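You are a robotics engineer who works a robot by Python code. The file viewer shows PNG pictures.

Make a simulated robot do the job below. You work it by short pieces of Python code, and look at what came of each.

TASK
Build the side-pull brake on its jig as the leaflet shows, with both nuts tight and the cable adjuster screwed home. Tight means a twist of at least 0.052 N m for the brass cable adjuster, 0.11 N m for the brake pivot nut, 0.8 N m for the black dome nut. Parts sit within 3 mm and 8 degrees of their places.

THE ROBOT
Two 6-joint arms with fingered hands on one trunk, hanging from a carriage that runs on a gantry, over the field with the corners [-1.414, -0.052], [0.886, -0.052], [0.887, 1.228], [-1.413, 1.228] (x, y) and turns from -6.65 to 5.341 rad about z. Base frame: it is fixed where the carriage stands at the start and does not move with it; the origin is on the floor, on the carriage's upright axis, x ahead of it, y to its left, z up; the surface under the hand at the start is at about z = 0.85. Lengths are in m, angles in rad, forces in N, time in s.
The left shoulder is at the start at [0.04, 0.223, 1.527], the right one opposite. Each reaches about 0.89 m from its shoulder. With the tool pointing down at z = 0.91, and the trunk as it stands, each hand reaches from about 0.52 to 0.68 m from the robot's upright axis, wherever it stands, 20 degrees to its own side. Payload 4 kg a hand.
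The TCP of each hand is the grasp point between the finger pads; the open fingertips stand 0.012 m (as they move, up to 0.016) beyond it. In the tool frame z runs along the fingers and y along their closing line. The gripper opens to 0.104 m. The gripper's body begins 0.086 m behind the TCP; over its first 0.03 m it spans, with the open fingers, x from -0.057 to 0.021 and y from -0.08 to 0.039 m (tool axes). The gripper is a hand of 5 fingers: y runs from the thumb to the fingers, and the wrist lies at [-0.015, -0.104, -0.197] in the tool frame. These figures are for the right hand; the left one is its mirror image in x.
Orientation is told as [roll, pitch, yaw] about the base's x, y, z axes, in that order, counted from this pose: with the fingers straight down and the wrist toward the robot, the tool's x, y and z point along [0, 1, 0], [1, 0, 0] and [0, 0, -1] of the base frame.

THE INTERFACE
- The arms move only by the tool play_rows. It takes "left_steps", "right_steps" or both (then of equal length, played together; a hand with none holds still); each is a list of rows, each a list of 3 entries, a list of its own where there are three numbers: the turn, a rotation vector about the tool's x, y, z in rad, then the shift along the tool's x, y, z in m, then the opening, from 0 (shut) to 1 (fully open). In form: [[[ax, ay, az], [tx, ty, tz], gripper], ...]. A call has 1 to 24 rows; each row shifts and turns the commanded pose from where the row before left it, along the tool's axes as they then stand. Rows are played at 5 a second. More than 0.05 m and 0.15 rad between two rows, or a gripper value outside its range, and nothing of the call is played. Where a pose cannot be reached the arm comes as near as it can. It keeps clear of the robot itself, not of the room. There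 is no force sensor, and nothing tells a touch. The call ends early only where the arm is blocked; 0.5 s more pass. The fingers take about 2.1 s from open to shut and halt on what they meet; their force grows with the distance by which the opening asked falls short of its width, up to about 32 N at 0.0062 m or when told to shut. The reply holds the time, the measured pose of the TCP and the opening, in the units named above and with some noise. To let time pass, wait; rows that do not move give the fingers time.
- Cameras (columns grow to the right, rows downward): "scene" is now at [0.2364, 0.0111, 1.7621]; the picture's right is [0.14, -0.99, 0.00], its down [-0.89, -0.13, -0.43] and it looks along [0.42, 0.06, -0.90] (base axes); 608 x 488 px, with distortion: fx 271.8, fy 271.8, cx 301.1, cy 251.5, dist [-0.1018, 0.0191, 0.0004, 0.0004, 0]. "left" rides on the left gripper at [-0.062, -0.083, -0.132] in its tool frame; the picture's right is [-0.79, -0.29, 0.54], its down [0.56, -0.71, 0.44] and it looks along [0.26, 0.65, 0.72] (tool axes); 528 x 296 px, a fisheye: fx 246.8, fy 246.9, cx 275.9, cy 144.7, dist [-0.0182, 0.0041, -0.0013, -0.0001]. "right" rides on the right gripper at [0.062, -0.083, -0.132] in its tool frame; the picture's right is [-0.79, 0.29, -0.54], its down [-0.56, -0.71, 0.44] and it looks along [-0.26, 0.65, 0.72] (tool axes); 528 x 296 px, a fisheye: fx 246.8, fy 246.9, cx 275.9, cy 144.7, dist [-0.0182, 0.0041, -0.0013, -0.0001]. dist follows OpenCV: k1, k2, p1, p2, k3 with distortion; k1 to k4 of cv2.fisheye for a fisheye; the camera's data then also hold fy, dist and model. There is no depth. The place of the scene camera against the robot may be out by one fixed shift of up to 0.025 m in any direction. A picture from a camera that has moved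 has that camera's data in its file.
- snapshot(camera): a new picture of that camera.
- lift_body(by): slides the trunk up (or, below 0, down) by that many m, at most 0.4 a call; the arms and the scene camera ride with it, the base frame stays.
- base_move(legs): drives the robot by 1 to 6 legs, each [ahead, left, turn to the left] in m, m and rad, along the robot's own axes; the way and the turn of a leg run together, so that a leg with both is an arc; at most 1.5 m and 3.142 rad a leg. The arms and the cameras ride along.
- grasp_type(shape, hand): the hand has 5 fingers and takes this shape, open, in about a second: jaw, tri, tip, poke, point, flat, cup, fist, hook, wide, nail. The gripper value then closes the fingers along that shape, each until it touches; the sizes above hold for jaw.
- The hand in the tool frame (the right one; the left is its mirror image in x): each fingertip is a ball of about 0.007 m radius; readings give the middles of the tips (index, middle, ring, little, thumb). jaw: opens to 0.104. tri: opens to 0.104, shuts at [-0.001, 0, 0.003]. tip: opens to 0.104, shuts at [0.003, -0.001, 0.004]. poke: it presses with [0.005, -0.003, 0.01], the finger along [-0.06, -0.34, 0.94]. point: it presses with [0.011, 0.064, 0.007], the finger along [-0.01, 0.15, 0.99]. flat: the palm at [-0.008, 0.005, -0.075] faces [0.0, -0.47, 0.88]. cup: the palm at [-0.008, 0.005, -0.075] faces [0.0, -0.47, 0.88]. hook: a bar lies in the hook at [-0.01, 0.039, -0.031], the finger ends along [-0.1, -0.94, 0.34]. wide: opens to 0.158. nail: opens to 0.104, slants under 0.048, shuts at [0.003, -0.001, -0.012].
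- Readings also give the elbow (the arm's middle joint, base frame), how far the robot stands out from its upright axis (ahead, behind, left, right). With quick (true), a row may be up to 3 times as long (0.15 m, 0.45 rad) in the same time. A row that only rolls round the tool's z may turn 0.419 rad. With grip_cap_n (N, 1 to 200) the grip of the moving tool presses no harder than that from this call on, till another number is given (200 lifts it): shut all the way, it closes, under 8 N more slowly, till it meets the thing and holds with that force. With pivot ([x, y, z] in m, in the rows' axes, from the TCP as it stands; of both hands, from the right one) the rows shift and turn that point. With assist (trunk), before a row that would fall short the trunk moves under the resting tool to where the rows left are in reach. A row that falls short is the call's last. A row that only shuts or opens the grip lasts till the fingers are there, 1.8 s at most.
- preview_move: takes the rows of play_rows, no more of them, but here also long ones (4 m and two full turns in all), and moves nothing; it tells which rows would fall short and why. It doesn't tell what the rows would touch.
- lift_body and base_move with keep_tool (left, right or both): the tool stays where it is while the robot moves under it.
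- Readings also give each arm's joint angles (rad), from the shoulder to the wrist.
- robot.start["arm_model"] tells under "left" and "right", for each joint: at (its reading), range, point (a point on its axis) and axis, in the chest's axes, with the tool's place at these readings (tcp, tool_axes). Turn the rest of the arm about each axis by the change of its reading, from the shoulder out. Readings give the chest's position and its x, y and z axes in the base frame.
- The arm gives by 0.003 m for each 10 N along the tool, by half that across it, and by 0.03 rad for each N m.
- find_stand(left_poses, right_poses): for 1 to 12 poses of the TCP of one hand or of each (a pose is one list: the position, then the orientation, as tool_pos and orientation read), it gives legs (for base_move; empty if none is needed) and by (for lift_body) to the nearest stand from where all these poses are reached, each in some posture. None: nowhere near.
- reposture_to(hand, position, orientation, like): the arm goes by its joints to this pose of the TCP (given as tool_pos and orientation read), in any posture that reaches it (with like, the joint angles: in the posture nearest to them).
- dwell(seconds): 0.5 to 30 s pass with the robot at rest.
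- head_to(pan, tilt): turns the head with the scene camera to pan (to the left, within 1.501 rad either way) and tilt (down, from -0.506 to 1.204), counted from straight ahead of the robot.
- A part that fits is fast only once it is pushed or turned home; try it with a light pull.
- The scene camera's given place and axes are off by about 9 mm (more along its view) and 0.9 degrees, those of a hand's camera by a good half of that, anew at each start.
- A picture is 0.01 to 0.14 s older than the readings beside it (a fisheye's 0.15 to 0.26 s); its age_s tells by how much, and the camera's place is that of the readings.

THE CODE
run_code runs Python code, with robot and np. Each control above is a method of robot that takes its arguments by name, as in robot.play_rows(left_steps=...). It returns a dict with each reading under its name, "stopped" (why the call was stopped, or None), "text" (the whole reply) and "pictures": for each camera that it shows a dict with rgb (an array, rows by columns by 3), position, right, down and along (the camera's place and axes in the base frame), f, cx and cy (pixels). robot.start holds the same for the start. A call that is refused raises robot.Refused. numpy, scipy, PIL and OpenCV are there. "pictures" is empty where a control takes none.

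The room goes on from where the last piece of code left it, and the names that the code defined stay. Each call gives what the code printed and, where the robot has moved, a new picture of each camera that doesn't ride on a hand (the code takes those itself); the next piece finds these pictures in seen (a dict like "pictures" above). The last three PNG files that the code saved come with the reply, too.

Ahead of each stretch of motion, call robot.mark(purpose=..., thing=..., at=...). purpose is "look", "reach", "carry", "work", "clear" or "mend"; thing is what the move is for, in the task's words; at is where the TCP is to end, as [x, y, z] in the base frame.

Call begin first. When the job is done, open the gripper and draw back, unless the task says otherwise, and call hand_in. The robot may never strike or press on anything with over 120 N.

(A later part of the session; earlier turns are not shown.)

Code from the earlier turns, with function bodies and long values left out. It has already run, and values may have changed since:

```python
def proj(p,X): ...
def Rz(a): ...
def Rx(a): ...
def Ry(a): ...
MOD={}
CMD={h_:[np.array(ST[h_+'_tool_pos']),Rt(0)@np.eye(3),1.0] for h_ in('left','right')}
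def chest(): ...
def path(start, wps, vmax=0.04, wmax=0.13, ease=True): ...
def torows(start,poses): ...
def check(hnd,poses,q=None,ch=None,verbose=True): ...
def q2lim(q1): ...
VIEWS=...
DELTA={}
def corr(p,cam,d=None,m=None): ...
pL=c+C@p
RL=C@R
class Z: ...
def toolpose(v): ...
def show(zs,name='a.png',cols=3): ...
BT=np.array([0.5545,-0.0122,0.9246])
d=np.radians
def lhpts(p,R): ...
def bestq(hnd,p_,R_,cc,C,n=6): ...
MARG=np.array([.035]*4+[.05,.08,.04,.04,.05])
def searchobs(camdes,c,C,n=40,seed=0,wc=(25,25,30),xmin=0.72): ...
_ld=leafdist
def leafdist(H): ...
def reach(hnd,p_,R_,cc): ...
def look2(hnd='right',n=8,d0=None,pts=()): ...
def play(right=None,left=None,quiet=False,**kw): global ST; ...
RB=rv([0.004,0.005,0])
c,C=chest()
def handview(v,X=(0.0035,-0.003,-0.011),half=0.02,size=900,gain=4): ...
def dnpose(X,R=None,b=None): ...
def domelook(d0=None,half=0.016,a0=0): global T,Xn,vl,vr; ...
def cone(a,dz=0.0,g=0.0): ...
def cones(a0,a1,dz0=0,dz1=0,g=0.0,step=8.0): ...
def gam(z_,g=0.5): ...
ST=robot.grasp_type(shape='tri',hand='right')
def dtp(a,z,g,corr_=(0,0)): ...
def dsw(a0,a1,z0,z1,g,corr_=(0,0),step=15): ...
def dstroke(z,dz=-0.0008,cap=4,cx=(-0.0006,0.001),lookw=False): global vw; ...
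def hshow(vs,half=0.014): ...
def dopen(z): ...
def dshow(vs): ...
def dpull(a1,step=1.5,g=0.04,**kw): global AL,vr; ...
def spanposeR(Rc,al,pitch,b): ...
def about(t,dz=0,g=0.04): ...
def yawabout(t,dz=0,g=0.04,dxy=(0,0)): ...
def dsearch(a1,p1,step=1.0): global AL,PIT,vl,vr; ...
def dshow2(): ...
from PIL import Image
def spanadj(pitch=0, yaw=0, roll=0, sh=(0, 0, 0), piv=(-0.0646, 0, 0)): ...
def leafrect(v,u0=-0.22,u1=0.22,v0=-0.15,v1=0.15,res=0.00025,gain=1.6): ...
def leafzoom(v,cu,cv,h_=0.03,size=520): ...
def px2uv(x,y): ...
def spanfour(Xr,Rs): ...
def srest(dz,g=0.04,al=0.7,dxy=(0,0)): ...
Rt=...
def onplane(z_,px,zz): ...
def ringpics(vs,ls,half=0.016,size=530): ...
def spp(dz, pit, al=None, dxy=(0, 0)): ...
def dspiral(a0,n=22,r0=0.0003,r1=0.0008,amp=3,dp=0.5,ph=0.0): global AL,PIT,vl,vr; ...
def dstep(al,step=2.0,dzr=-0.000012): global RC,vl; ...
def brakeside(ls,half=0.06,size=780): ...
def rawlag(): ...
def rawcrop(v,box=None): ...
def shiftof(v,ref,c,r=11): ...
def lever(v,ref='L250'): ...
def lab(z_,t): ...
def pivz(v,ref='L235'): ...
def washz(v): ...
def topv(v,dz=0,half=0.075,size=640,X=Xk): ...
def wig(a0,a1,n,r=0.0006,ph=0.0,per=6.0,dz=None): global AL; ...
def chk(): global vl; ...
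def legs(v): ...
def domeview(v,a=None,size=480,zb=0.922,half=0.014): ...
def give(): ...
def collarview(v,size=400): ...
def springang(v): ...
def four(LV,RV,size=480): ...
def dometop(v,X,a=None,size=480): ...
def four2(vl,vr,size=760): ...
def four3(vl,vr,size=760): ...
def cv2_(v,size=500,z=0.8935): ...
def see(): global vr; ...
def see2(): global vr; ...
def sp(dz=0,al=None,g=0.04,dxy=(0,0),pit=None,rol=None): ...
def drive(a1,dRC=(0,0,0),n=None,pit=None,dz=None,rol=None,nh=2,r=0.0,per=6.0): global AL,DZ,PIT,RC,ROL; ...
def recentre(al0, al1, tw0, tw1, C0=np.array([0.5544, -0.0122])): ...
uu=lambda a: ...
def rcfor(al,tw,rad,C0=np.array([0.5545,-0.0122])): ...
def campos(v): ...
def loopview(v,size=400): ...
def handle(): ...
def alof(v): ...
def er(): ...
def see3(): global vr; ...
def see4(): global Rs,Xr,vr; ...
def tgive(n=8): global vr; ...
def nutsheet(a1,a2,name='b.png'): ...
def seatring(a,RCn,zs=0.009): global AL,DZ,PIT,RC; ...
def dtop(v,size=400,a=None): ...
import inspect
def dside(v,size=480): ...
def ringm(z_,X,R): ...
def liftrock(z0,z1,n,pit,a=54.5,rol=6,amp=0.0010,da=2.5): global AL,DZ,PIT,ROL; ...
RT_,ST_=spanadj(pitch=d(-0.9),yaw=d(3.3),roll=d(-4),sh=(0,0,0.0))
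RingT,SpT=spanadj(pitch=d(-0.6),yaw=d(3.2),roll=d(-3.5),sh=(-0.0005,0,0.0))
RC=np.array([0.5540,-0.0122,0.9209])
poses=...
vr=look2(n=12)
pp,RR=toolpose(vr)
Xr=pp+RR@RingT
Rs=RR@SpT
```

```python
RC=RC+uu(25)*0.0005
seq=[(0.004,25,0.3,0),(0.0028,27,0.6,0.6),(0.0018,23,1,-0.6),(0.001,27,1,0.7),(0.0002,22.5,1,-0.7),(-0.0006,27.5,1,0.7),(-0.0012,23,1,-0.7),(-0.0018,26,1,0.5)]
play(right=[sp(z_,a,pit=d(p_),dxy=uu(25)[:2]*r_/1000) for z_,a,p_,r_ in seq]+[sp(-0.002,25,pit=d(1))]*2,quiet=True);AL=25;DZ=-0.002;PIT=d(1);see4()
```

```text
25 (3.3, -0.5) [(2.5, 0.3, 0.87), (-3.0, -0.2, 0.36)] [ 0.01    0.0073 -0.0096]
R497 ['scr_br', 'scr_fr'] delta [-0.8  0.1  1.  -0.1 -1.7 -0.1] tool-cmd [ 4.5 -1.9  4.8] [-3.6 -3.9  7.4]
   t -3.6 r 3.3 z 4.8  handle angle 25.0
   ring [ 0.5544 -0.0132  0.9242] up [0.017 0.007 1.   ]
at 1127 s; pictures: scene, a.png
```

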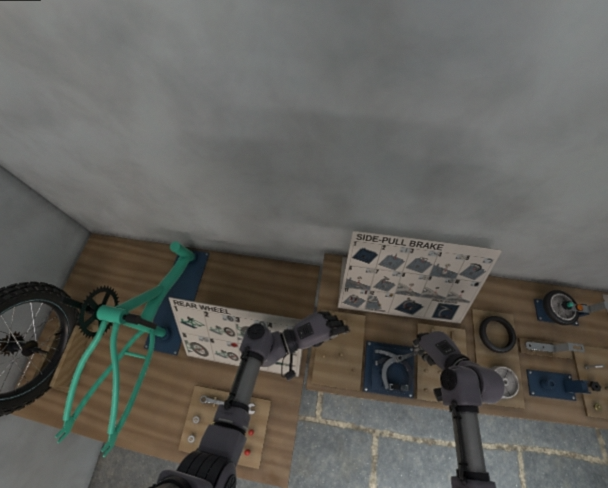

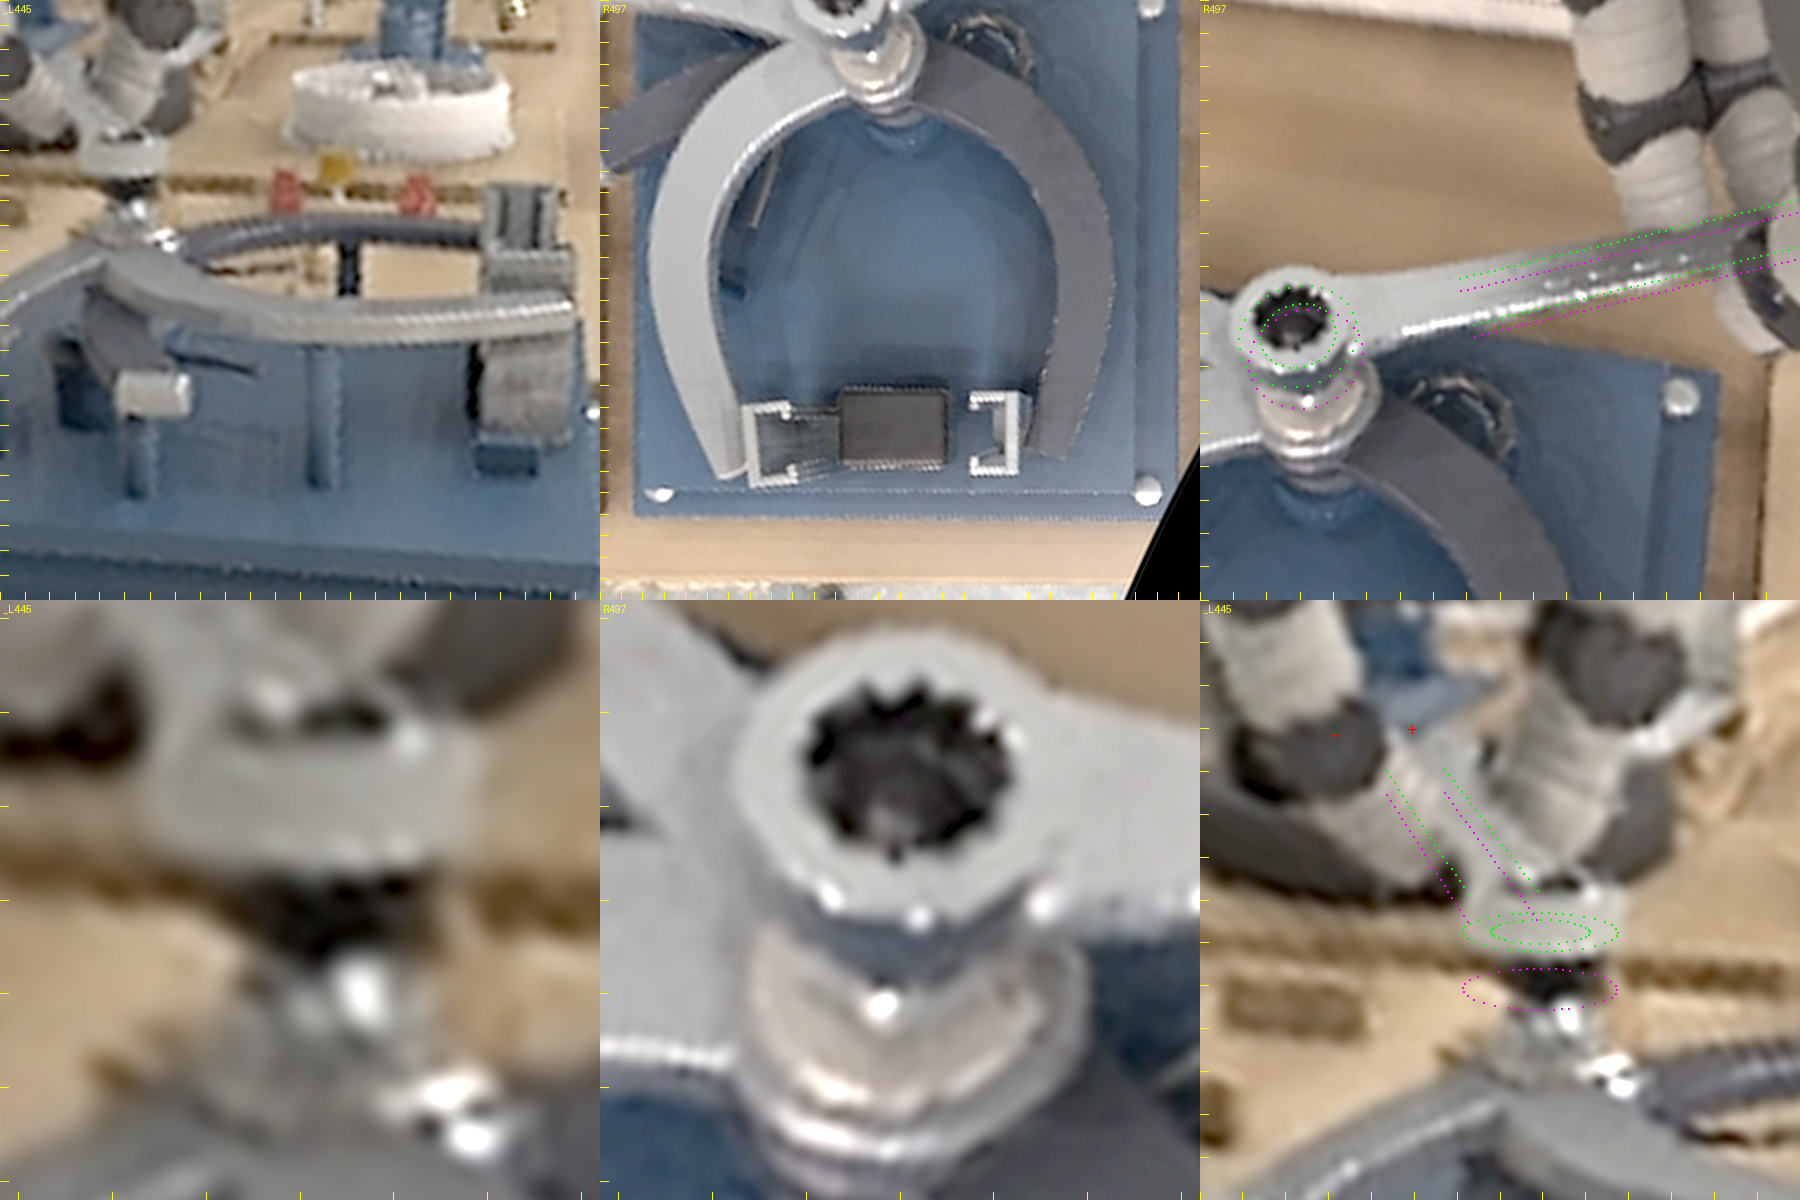

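```python
poses=[]
for i in range(14):
    ph=2*np.pi*i/7;poses.append(sp(0.0008,25+2.5*np.sin(2*np.pi*i/4.6),pit=d(min(3.5,1.5+i)),dxy=np.array([np.cos(ph),np.sin(ph)])*(0.0007+0.0005*(i>6))+[0,0.0004]))
play(right=poses+[sp(0.0008,25,pit=d(3.5))]*2,quiet=True);AL=25;DZ=0.0008;PIT=d(3.5);see4()
```

```text
25 (2.6, -0.2) [(2.0, 0.5, 0.88), (-3.0, -0.5, 0.34)] [ 0.01    0.0073 -0.0096]
R498 ['scr_br', 'scr_fr'] delta [-0.2 -0.6 -1.1  1.2 -0.1 -0.1] tool-cmd [ 5.  -0.7  4.4] [-5.4 -1.9  5.9]
   t -2.7 r 4.2 z 4.4  handle angle 24.2
   ring [ 0.5548 -0.0121  0.9236] up [0.058 0.028 0.998]
at 1131 s; pictures: scene, a.png
```

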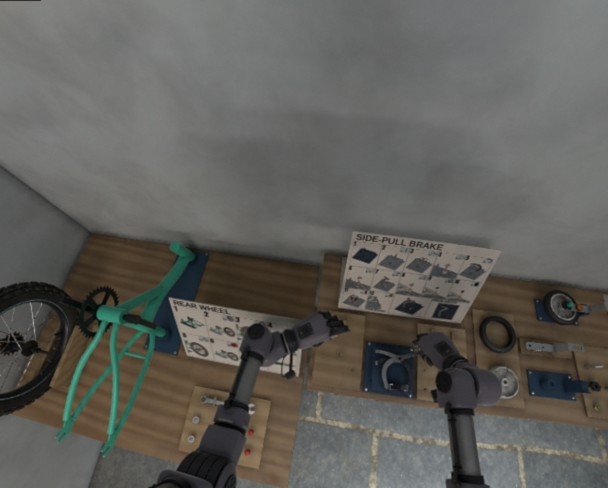

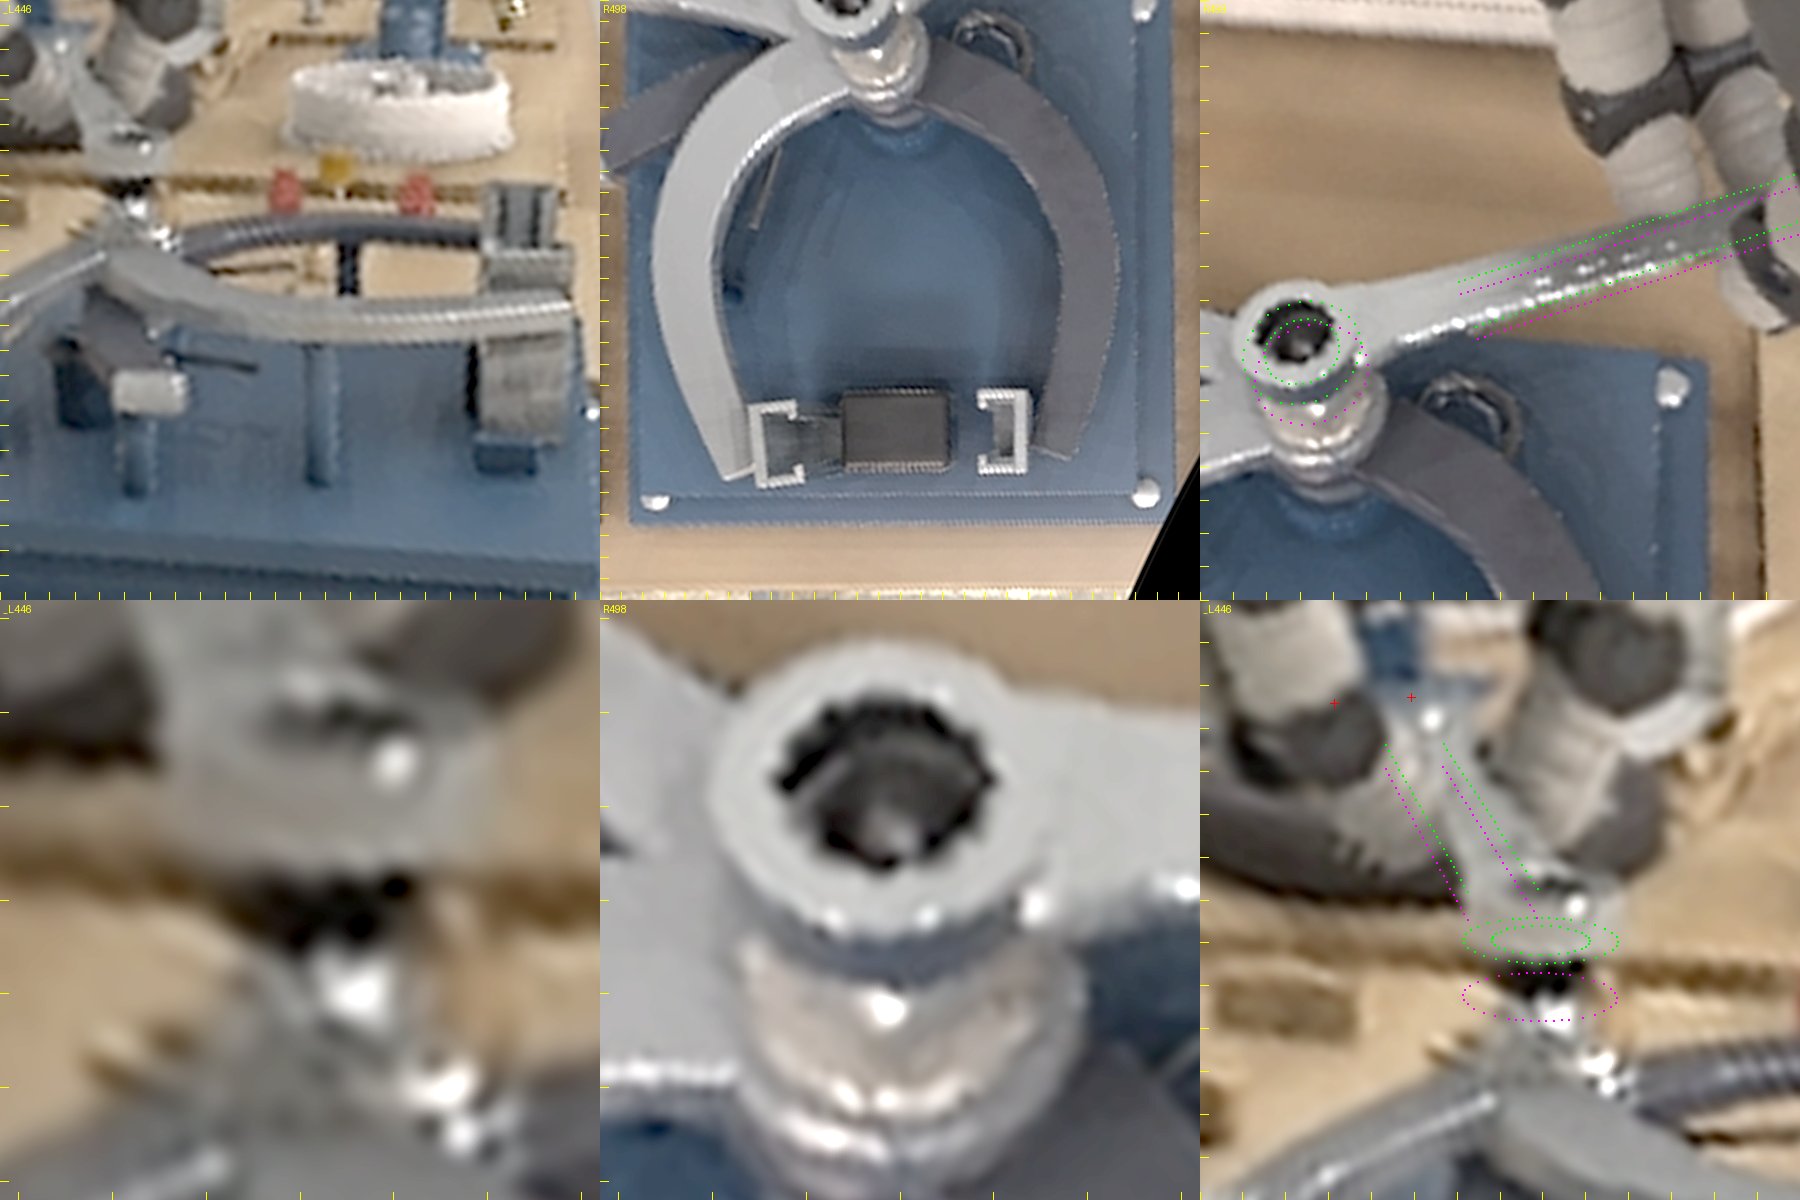

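```python
XO=np.array([0.331,-0.117,0.869]);cand=[]
for v,(cam,p) in VIEWS.items():
    if v.startswith('_') or cam!='right':continue
    try:
        c_=corr(p,cam,DELTA.get(v),np.zeros(6));u_=proj(c_,XO[None])[0]
    except Exception as e:continue
    dist=np.linalg.norm(c_['position']-XO)
    if 15<u_[0]<513 and 15<u_[1]<281 and dist<0.32 and (XO-c_['position'])@c_['along']>0:cand.append((v,round(dist,3),u_.round().tolist()))
print(cand)
```

```text
Traceback (most recent call last):
  File "code625", line 8, in <module>
    if 15<u_[0]<513 and 15<u_[1]<281 and dist<0.32 and (XO-c_['position'])@c_['along']>0:cand.append((v,round(dist,3),u_.round().tolist()))
          ~~^^^
IndexError: invalid index to scalar variable.
at 1131 s; pictures: none, as the robot has not moved
```

```python
cand=[]
for v,(cam,p) in VIEWS.items():
    if v.startswith('_') or cam!='right':continue
    c_=corr(p,cam,DELTA.get(v),np.zeros(6));u_=np.ravel(proj(c_,XO[None]))
    dist=np.linalg.norm(c_['position']-XO)
    if 15<u_[0]<513 and 15<u_[1]<281 and dist<0.27 and (XO-c_['position'])@c_['along']>0:cand.append((v,round(dist,3),u_.round().tolist()))
print(cand)
```

```text
[('R3', np.float64(0.256), [309.0, 275.0]), ('R6', np.float64(0.269), [348.0, 276.0]), ('R7', np.float64(0.269), [347.0, 277.0]), ('R74', np.float64(0.249), [220.0, 177.0]), ('R75', np.float64(0.216), [315.0, 235.0]), ('R76', np.float64(0.203), [331.0, 229.0]), ('R77', np.float64(0.199), [334.0, 228.0]), ('R78', np.float64(0.223), [310.0, 232.0]), ('R79', np.float64(0.204), [335.0, 213.0]), ('R80', np.float64(0.2), [335.0, 223.0]), ('R81', np.float64(0.207), [337.0, 223.0]), ('R82', np.float64(0.219), [323.0, 226.0]), ('R85', np.float64(0.209), [324.0, 232.0]), ('R86', np.float64(0.202), [330.0, 228.0]), ('R87', np.float64(0.2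), [332.0, 228.0]), ('R112', np.float64(0.231), [380.0, 255.0]), ('R113', np.float64(0.233), [388.0, 236.0]), ('R114', np.float64(0.257), [381.0, 194.0]), ('R115', np.float64(0.232), [197.0, 57.0]), ('R116', np.float64(0.214), [213.0, 32.0]), ('R117', np.float64(0.215), [214.0, 33.0]), ('R118', np.float64(0.212), [197.0, 27.0]), ('R119', np.float64(0.217), [192.0, 32.0]), ('R120', np.float64(0.231), [159.0, 23.0]), ('R121', np.float64(0.229), [160.0, 21.0]), ('R122', np.float64(0.234), [157.0, 30.0]), ('R180', np.float64(0.217), [316.0, 235.0]), ('R181', np.float64(0.202), [330.0, 230.0]), ('R182', np.float64(0.202), [331.0, 229.0]), ('R183', np.float64(0.215), [316.0, 231.0]), ('R219', np.float64(0.208), [323.0, 237.0]), ('R220', np.float64(0.217), [309.0, 238.0]), ('R249', np.float64(0.212), [320.0, 235.0]), ('R250', np.float64(0.202), [329.0, 229.0]), ('R251', np.float64(0.215), [316.0, 231.0]), ('R300', np.float64(0.211), [316.0, 232.0]), ('R301', np.float64(0.204), [322.0, 234.0]), ('R302', np.float64(0.199), [327.0, 230.0]), ('R303', np.float64(0.199), [327.0, 228.0]), ('R304', np.float64(0.215), [314.0, 230.0])]
at 1131 s; pictures: none, as the robot has not moved
```

```python
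vs=['R74','R75','R115','R116','R112','R251']
show([gam(Z(v,[0.335,-0.117,0.871],0.025,'top',640),0.8) for v in vs],cols=3)
```

```text
at 1131 s; pictures: a.png
```

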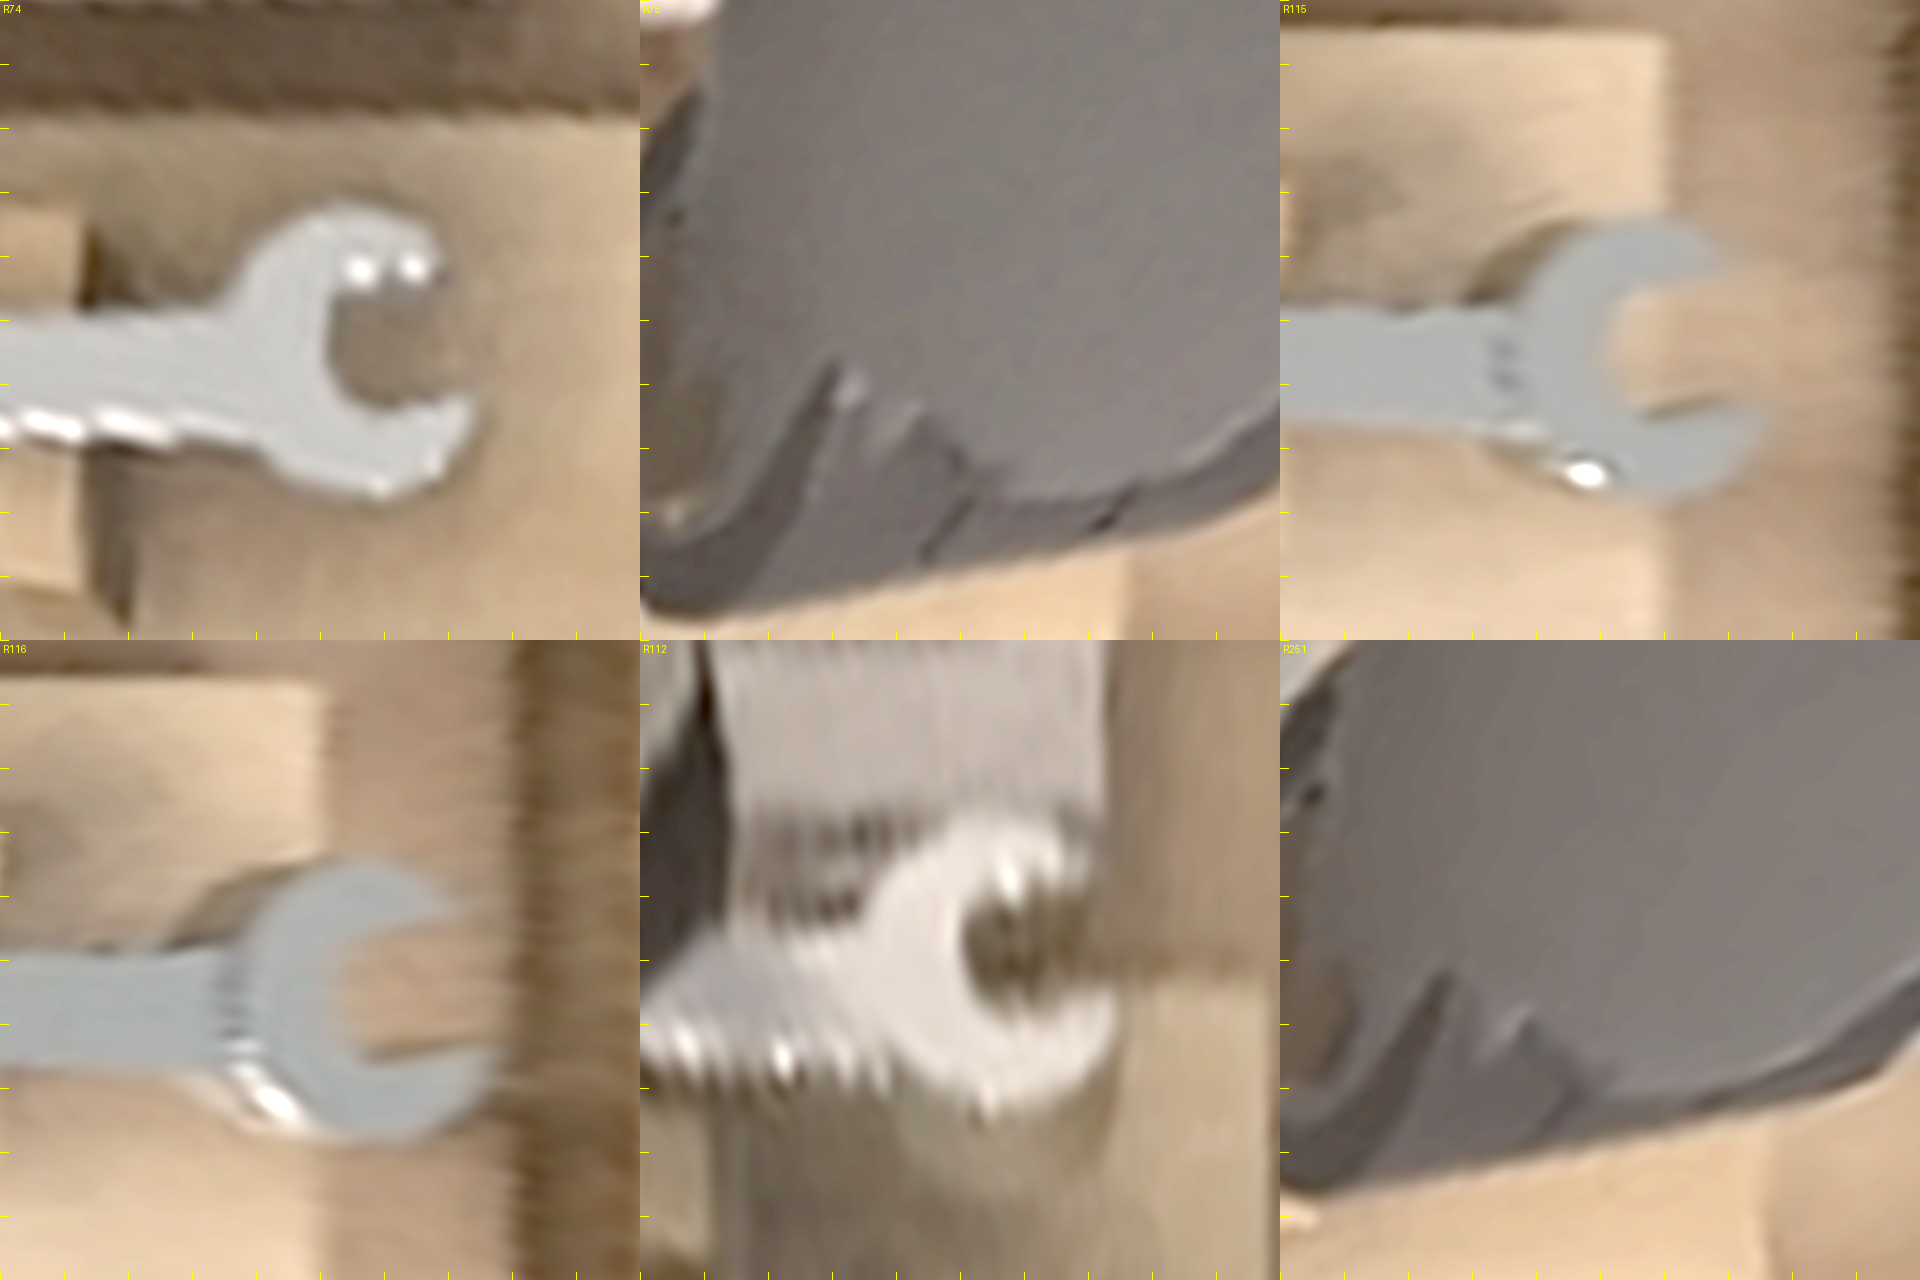

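```python
XP=np.array([0.335,0.017,0.862]);cand=[]
for v,(cam,p) in VIEWS.items():
    if v.startswith('_') or cam!='right':continue
    c_=corr(p,cam,DELTA.get(v),np.zeros(6));u_=np.ravel(proj(c_,XP[None]))
    dist=np.linalg.norm(c_['position']-XP)
    if 15<u_[0]<513 and 15<u_[1]<281 and dist<0.22 and (XP-c_['position'])@c_['along']>0:cand.append((v,round(float(dist),3),u_.round().tolist(),c_['position'].round(2).tolist()))
for c_ in cand:print(c_)
```

```text
('R31', 0.197, [319.0, 221.0], [0.43, 0.12, 1.0])
('R32', 0.185, [336.0, 219.0], [0.43, 0.11, 0.98])
('R33', 0.185, [335.0, 220.0], [0.43, 0.11, 0.98])
('R34', 0.201, [318.0, 222.0], [0.43, 0.12, 1.01])
('R112', 0.136, [242.0, 277.0], [0.32, 0.09, 0.98])
('R113', 0.134, [259.0, 249.0], [0.31, 0.09, 0.97])
('R114', 0.151, [278.0, 211.0], [0.3, 0.12, 0.97])
at 1131 s; pictures: none, as the robot has not moved
```

```python
show([gam(Z(v,[0.335,0.017,0.864],0.05,'top',660),0.8) for v in ('R74','R114','R32')]+[gam(Z(v,[0.335,0.017,0.862],0.05,'side',660),0.8) for v in ('R74','R114','R32')],cols=3)
im=leafrect('R3');print(im.shape);Image.fromarray(im[im.shape[0]//2:,:]).save('b.png')
```

```text
(1200, 1760, 3)
at 1131 s; pictures: a.png, b.png
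```

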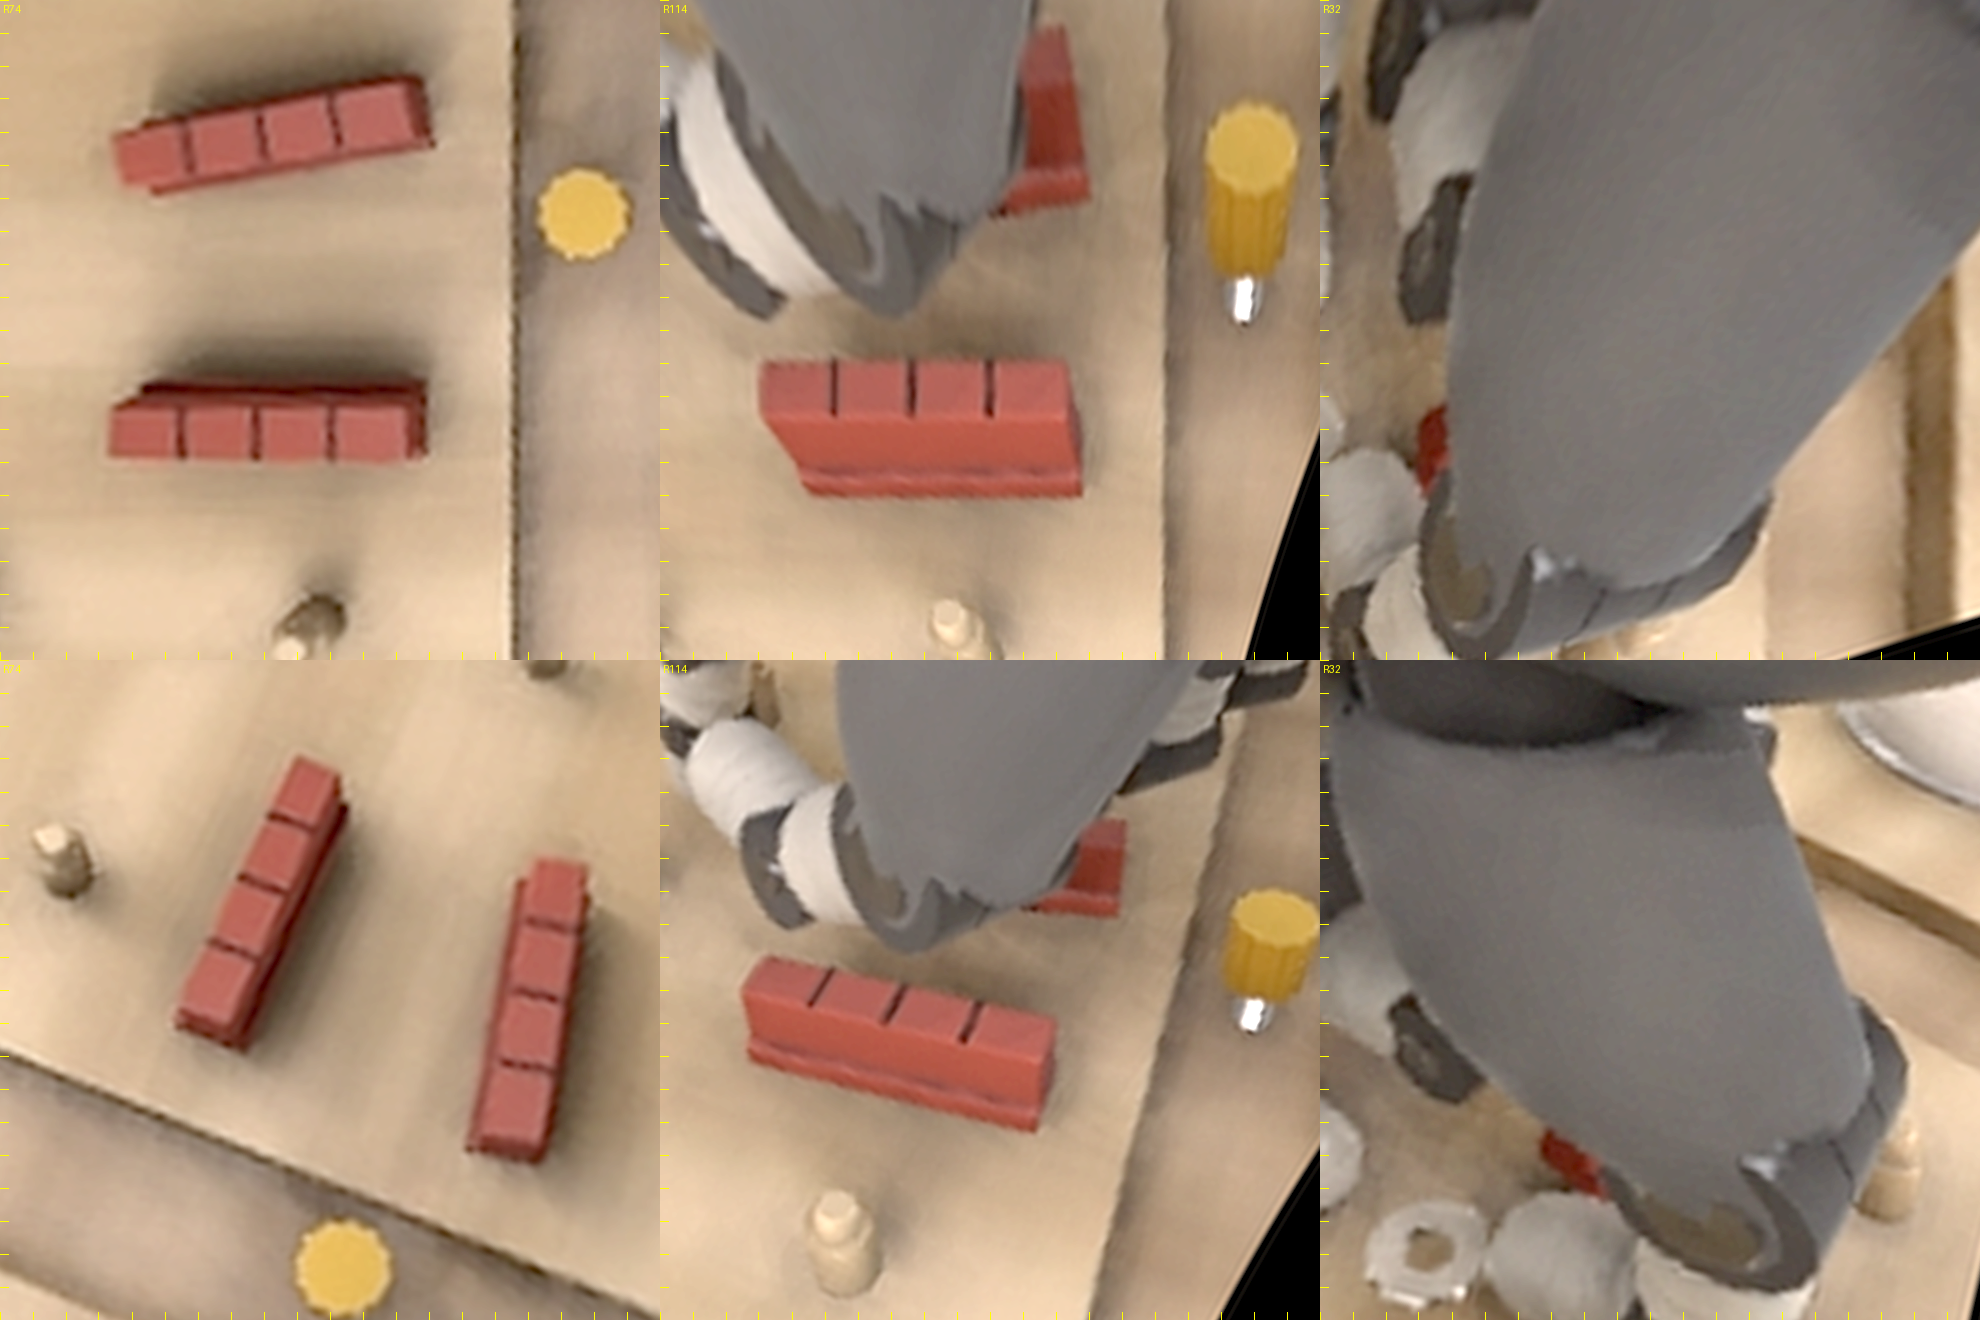

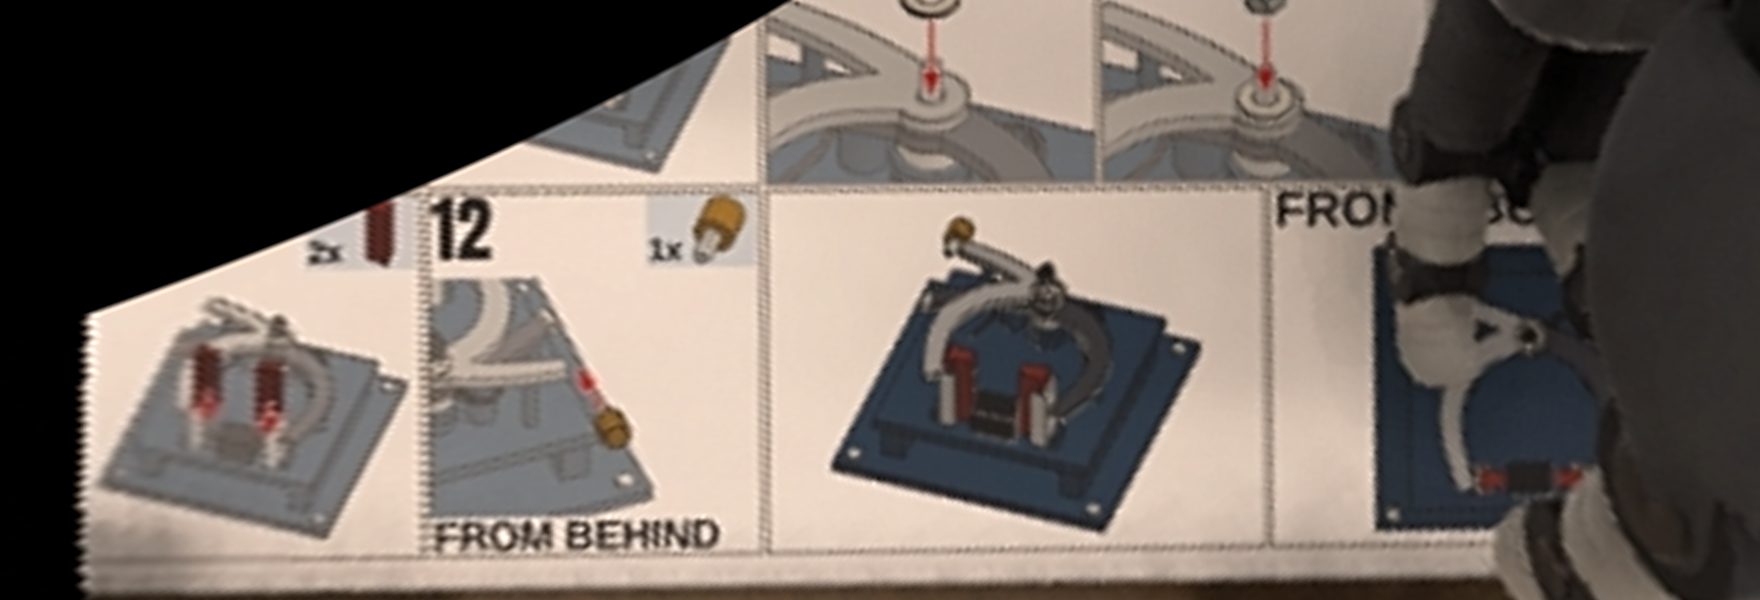

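```python
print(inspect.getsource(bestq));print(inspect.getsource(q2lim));print(MOD['right']['rng']);print(RB);c0_,C_=chest();print(c0_,C_,C)
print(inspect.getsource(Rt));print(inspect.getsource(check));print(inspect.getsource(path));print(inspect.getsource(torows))
print([k for k in ST.keys()]);print(ST['text'])
```

```text
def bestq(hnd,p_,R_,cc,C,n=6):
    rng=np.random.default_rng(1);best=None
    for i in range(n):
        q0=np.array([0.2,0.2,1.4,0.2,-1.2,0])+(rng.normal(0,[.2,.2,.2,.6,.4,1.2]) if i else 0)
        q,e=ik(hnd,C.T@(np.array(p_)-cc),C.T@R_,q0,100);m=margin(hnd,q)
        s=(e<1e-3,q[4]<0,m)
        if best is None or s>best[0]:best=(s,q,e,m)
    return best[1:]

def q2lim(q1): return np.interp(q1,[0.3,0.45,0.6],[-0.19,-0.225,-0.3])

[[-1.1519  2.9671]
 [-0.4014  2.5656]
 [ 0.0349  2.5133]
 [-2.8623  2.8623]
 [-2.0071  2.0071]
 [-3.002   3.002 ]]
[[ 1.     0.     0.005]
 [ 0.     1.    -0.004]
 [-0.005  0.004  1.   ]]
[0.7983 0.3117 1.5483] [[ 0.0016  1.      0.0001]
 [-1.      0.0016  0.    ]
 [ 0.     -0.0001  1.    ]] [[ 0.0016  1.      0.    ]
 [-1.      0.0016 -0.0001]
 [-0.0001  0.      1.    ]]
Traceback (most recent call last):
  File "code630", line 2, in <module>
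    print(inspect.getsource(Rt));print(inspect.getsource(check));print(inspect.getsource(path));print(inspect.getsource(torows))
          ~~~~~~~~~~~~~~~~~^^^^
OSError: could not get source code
at 1131 s; pictures: none, as the robot has not moved
```

```python
print([k for k in ST.keys()]);print(ST['text'])
JC=np.array([-0.1235,-0.0017,0.0])
def openpose(X,al,pit=0.0,rol=0.0,b=(0,0,0)):
    # X: centre of the open jaw
    Rs=Rz(d(al))@Ry(d(pit))@Rx(d(rol));R=Rs@SpT.T
    return np.array(X)-Rs@JC-R@RingT-np.array(b),RB@R
RN=np.array([[1,0,0],[0,-1,0],[0,0,-1.0]])   # thumb toward the robot, fingers down
XN=np.array([BT[0],BT[1],0.916])
TASKS={'o-78':openpose(XN,-78),'o-100':openpose(XN,-100),'o-128':openpose(XN,-128),'rest':srest(0)[:2],
 'pkS':(np.array([0.362,0.004,0.866]),Rz(d(10))@Ry(d(45))@RN),'plS':(np.array([0.573,0.066,0.935]),Ry(d(-45))@RN),
 'pkD':(np.array([0.328,0.034,0.866]),Ry(d(-40))@RN),'plD':(np.array([0.536,0.066,0.935]),Ry(d(50))@RN),'plDh':(np.array([0.536,0.066,0.97]),Ry(d(50))@RN)}
def survey(T,cs):
    for cc in cs:
        print(np.round(cc,3),' | '.join('%s %s'%(k,tuple(float(x) for x in reach('right',p_,R_,np.array(cc)))) for k,(p_,R_) in T.items()))
survey(TASKS,[c0_+[dx,dy,dz] for dx,dy,dz in ((0.07,0,0),(0.10,0,0),(0.10,0,-0.08),(0.10,0.06,-0.08),(0.13,0,-0.08))])
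```

```text
['stopped', 'text', 'time_s', 'left_tool_pos', 'left_orientation', 'left_width', 'left_shape', 'left_fingertips', 'left_joint angles', 'left_elbow', 'right_tool_pos', 'right_orientation', 'right_width', 'right_shape', 'right_fingertips', 'right_joint angles', 'right_elbow', "right joints allow a turn about the tool's z of", 'trunk travel left (down, up)', 'robot x, y, heading', 'stands out', 'chest position', 'chest axes', 'head pan, tilt', 'pictures']
time_s: 1130.6
left_tool_pos: [0.7361, -0.0596, 0.9784]
left_orientation: [-0.202, -0.894, -2.484]
left_width: 0.0202
left_shape: nail
left_fingertips: [[-0.0072, 0.016, -0.0123], [0.0094, -0.0041, -0.0475], [0.0262, -0.0072, -0.0554], [0.0423, -0.0093, -0.0618], [0.0004, -0.0186, -0.0133]]
left_joint angles: [-0.129, -0.166, 0.0, 1.344, 1.573, -1.065, -1.836]
left_elbow: [0.9642, 0.2849, 1.208]
right_tool_pos: [0.4956, -0.0406, 0.9345]
right_orientation: [-0.077, 0.017, -1.039]
right_width: 0.0077
right_shape: tri
right_fingertips: [[0.0069, 0.01, 0.0032], [-0.0097, 0.0073, 0.0026], [-0.0265, -0.0048, -0.0649], [-0.0428, -0.0074, -0.0694], [-0.0002, -0.0096, 0.0031]]
right_joint angles: [-0.328, 0.23, 0.0, 1.773, 0.513, -0.866, -0.635]
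right_elbow: [0.4971, 0.351, 1.2215]
right joints allow a turn about the tool's z of: [3.491, -2.443]
trunk travel left (down, up): [-0.722, 0.078]
robot x, y, heading: [0.8, 0.3106, -1.569]
stands out: [0.416, 0.096, 0.287, 0.401]
chest position: [0.7983, 0.3117, 1.5483]
chest axes: [[0.0016, -1.0, 0.0], [1.0, 0.0016, -0.0001], [0.0001, 0.0, 1.0]]
head pan, tilt: [0.145, 1.129]
[0.868 0.312 1.548] o-78 (0.0, 0.04, 1.34) | o-100 (0.0, 0.08, 1.23) | o-128 (0.0, 0.15, 1.12) | rest (0.0, 0.64, 1.05) | pkS (0.0, 0.59, 0.98) | plS (0.0, 0.59, 1.62) | pkD (0.11, 0.34, 0.37) | plD (0.0, 0.11, 1.46) | plDh (0.0, 0.08, 1.61)
[0.898 0.312 1.548] o-78 (0.0, 0.11, 1.36) | o-100 (0.0, 0.14, 1.24) | o-128 (0.0, 0.21, 1.11) | rest (0.0, 0.69, 0.94) | pkS (0.0, 0.65, 0.92) | plS (0.0, 0.61, 1.54) | pkD (0.121, 0.32, 0.35) | plD (0.0, 0.18, 1.46) | plDh (0.0, 0.16, 1.61)
[0.898 0.312 1.468] o-78 (0.0, 0.08, 1.65) | o-100 (0.0, 0.13, 1.54) | o-128 (0.0, 0.13, 1.42) | rest (0.0, 0.8, 1.35) | pkS (0.0, 0.67, 1.34) | plS (0.0, 0.4, 1.86) | pkD (0.037, 0.55, 0.59) | plD (0.0, 0.12, 1.79) | plDh (0.0, 0.08, 1.93)
[0.898 0.372 1.468] o-78 (0.0, 0.1, 1.47) | o-100 (0.0, 0.14, 1.33) | o-128 (0.0, 0.18, 1.18) | rest (0.0, 0.72, 1.13) | pkS (0.0, 0.61, 1.26) | plS (0.0, 0.59, 1.81) | pkD (0.075, 0.3, 0.34) | plD (0.0, 0.1, 1.73) | plDh (0.0, 0.07, 1.86)
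[0.928 0.312 1.468] o-78 (0.0, 0.17, 1.66) | o-100 (0.0, 0.2, 1.54) | o-128 (0.0, 0.14, 1.42) | rest (0.0, 0.85, 1.26) | pkS (0.0, 0.68, 1.27) | plS (0.0, 0.41, 1.75) | pkD (0.091, 0.48, 0.51) | plD (0.0, 0.22, 1.8) | plDh (0.0, 0.2, 1.93)
at 1131 s; pictures: none, as the robot has not moved
```

```python
R90=Rz(d(90))@RN   # thumb toward -x
TA={'apk':(np.array([0.296,0.0,0.867]),Rx(d(-55))@R90),'apl0':(np.array([0.617,-0.047,0.9095]),Rx(d(35))@R90)}
for th in (-60,-30,30,45):TA['a%d'%th]=(np.array([0.617,-0.047,0.9095]),Ry(d(th))@Rx(d(35))@R90)
cs=[c0_+[dx,dy,dz] for dx,dy,dz in ((0.08,0,-0.12),(0.08,-0.03,-0.12),(0.09,0,-0.16),(0.10,0.03,-0.18),(0.11,0.0,-0.2))]
survey(TASKS,cs);survey(TA,cs+[c0_+[0.1,0,0],c0_+[0.18,0,0]])
```

```text
[0.878 0.312 1.428] o-78 (0.0, 0.0, 1.77) | o-100 (0.0, 0.06, 1.65) | o-128 (0.0, 0.02, 1.55) | rest (0.0, 0.84, 1.55) | pkS (0.0, 0.59, 1.57) | plS (0.0, 0.28, 2.03) | pkD (0.0, 0.6, 0.87) | plD (0.0, -0.0, 1.94) | plDh (0.0, -0.07, 2.07)
[0.878 0.282 1.428] o-78 (0.0, -0.01, 1.85) | o-100 (0.0, 0.05, 1.74) | o-128 (0.0, 0.01, 1.65) | rest (0.0, 0.88, 1.63) | pkS (0.0, 0.5, 1.59) | plS (0.0, 0.02, 1.95) | pkD (0.0, 0.49, 0.91) | plD (0.0, 0.01, 1.96) | plDh (0.0, -0.06, 2.09)
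[0.888 0.312 1.388] o-78 (0.0, 0.02, 1.88) | o-100 (0.0, 0.08, 1.76) | o-128 (0.03, 0.0, 1.65) | rest (0.0, 0.86, 1.66) | pkS (0.0, 0.52, 1.72) | plS (0.0, 0.17, 1.87) | pkD (0.0, 0.44, 1.02) | plD (0.0, -0.03, 2.09) | plDh (0.0, -0.11, 2.22)
[0.898 0.342 1.368] o-78 (0.0, 0.06, 1.84) | o-100 (0.0, 0.12, 1.71) | o-128 (0.041, 0.0, 1.59) | rest (0.0, 0.91, 1.61) | pkS (0.0, 0.59, 1.75) | plS (0.0, 0.17, 1.91) | pkD (0.0, 0.51, 1.01) | plD (0.0, -0.02, 2.13) | plDh (0.0, -0.09, 2.25)
[0.908 0.312 1.348] o-78 (0.0, 0.08, 1.98) | o-100 (0.0, 0.11, 1.86) | o-128 (0.07, 0.0, 1.74) | rest (0.0, 0.79, 1.72) | pkS (0.0, 0.42, 1.83) | plS (0.05, 0.05, 1.95) | pkD (0.0, 0.28, 1.05) | plD (0.0, -0.0, 2.24) | plDh (0.0, -0.07, 2.36)
[0.878 0.312 1.428] apk (0.0, 0.34, 0.37) | apl0 (0.043, 0.0, 1.29) | a-60 (0.113, 0.0, 0.44) | a-30 (0.05, 0.0, 0.72) | a30 (0.051, 0.0, 1.37) | a45 (0.025, 0.0, 1.29)
[0.878 0.282 1.428] apk (0.0, 0.43, 0.46) | apl0 (0.047, 0.0, 1.44) | a-60 (0.125, 0.0, 0.57) | a-30 (0.052, 0.0, 0.98) | a30 (0.066, 0.0, 1.5) | a45 (0.037, 0.0, 1.41)
[0.888 0.312 1.388] apk (0.0, 0.61, 0.65) | apl0 (0.073, 0.0, 1.44) | a-60 (0.14, 0.0, 0.58) | a-30 (0.07, 0.0, 1.0) | a30 (0.105, 0.0, 1.5) | a45 (0.076, 0.0, 1.42)
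[0.898 0.342 1.368] apk (0.0, 0.59, 0.62) | apl0 (0.084, 0.0, 1.34) | a-60 (0.141, 0.0, 0.5) | a-30 (0.082, 0.0, 0.85) | a30 (0.112, 0.0, 1.42) | a45 (0.085, 0.0, 1.34)
[0.908 0.312 1.348] apk (0.0, 0.69, 0.76) | apl0 (0.092, 0.0, 1.54) | a-60 (0.158, 0.0, 0.15) | a-30 (0.08, 0.0, 1.15) | a30 (0.16, 0.0, 1.62) | a45 (0.13, 0.0, 1.53)
[0.898 0.312 1.548] apk (0.216, 0.0, 0.25) | apl0 (0.02, 0.3, 0.4) | a-60 (0.149, 0.0, 0.18) | a-30 (0.082, 0.08, 0.18) | a30 (0.0, 0.24, 0.74) | a45 (0.0, 0.16, 0.68)
[0.978 0.312 1.548] apk (0.305, 0.1, 0.5) | apl0 (0.051, 0.23, 0.35) | a-60 (0.18, 0.01, 0.14) | a-30 (0.108, 0.06, 0.1) | a30 (0.0, 0.41, 0.55) | a45 (0.0, 0.31, 0.59)
at 1131 s; pictures: none, as the robot has not moved
```

```python
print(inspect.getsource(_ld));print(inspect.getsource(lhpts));print(MARG)
c1_=c0_+[0.10,0,0]
for cd in ([0.90,0.09,1.0],[0.88,0.17,1.0]):
    print(cd);S_=searchobs(np.array(cd),c1_,C,n=14,xmin=0.78)
pL,RL=CMD['left'][:2];print(leafdist(lhpts(pL,RL)))
```

```text
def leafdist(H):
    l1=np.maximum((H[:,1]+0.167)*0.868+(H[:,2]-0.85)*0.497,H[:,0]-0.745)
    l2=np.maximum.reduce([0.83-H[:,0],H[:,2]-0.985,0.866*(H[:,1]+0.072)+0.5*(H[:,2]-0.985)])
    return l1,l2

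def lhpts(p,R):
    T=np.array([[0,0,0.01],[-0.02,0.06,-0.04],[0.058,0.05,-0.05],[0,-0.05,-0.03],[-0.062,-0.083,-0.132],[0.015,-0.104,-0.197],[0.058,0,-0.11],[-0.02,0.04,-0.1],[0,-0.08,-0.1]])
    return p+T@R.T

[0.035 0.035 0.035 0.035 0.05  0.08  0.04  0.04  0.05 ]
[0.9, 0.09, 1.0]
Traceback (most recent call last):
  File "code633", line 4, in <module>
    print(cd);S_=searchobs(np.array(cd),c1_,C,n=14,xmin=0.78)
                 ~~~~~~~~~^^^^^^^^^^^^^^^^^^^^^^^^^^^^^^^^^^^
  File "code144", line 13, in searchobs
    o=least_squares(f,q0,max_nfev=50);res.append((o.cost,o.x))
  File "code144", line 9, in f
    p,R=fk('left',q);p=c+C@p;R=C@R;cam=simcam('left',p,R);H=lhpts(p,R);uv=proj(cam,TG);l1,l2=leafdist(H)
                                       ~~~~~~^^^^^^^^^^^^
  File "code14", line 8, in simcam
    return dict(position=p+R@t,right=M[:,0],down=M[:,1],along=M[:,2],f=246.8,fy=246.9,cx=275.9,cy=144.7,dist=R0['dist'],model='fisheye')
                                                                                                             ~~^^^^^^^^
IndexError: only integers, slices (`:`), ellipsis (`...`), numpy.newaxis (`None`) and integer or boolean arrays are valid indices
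at 1131 s; pictures: none, as the robot has not moved
```

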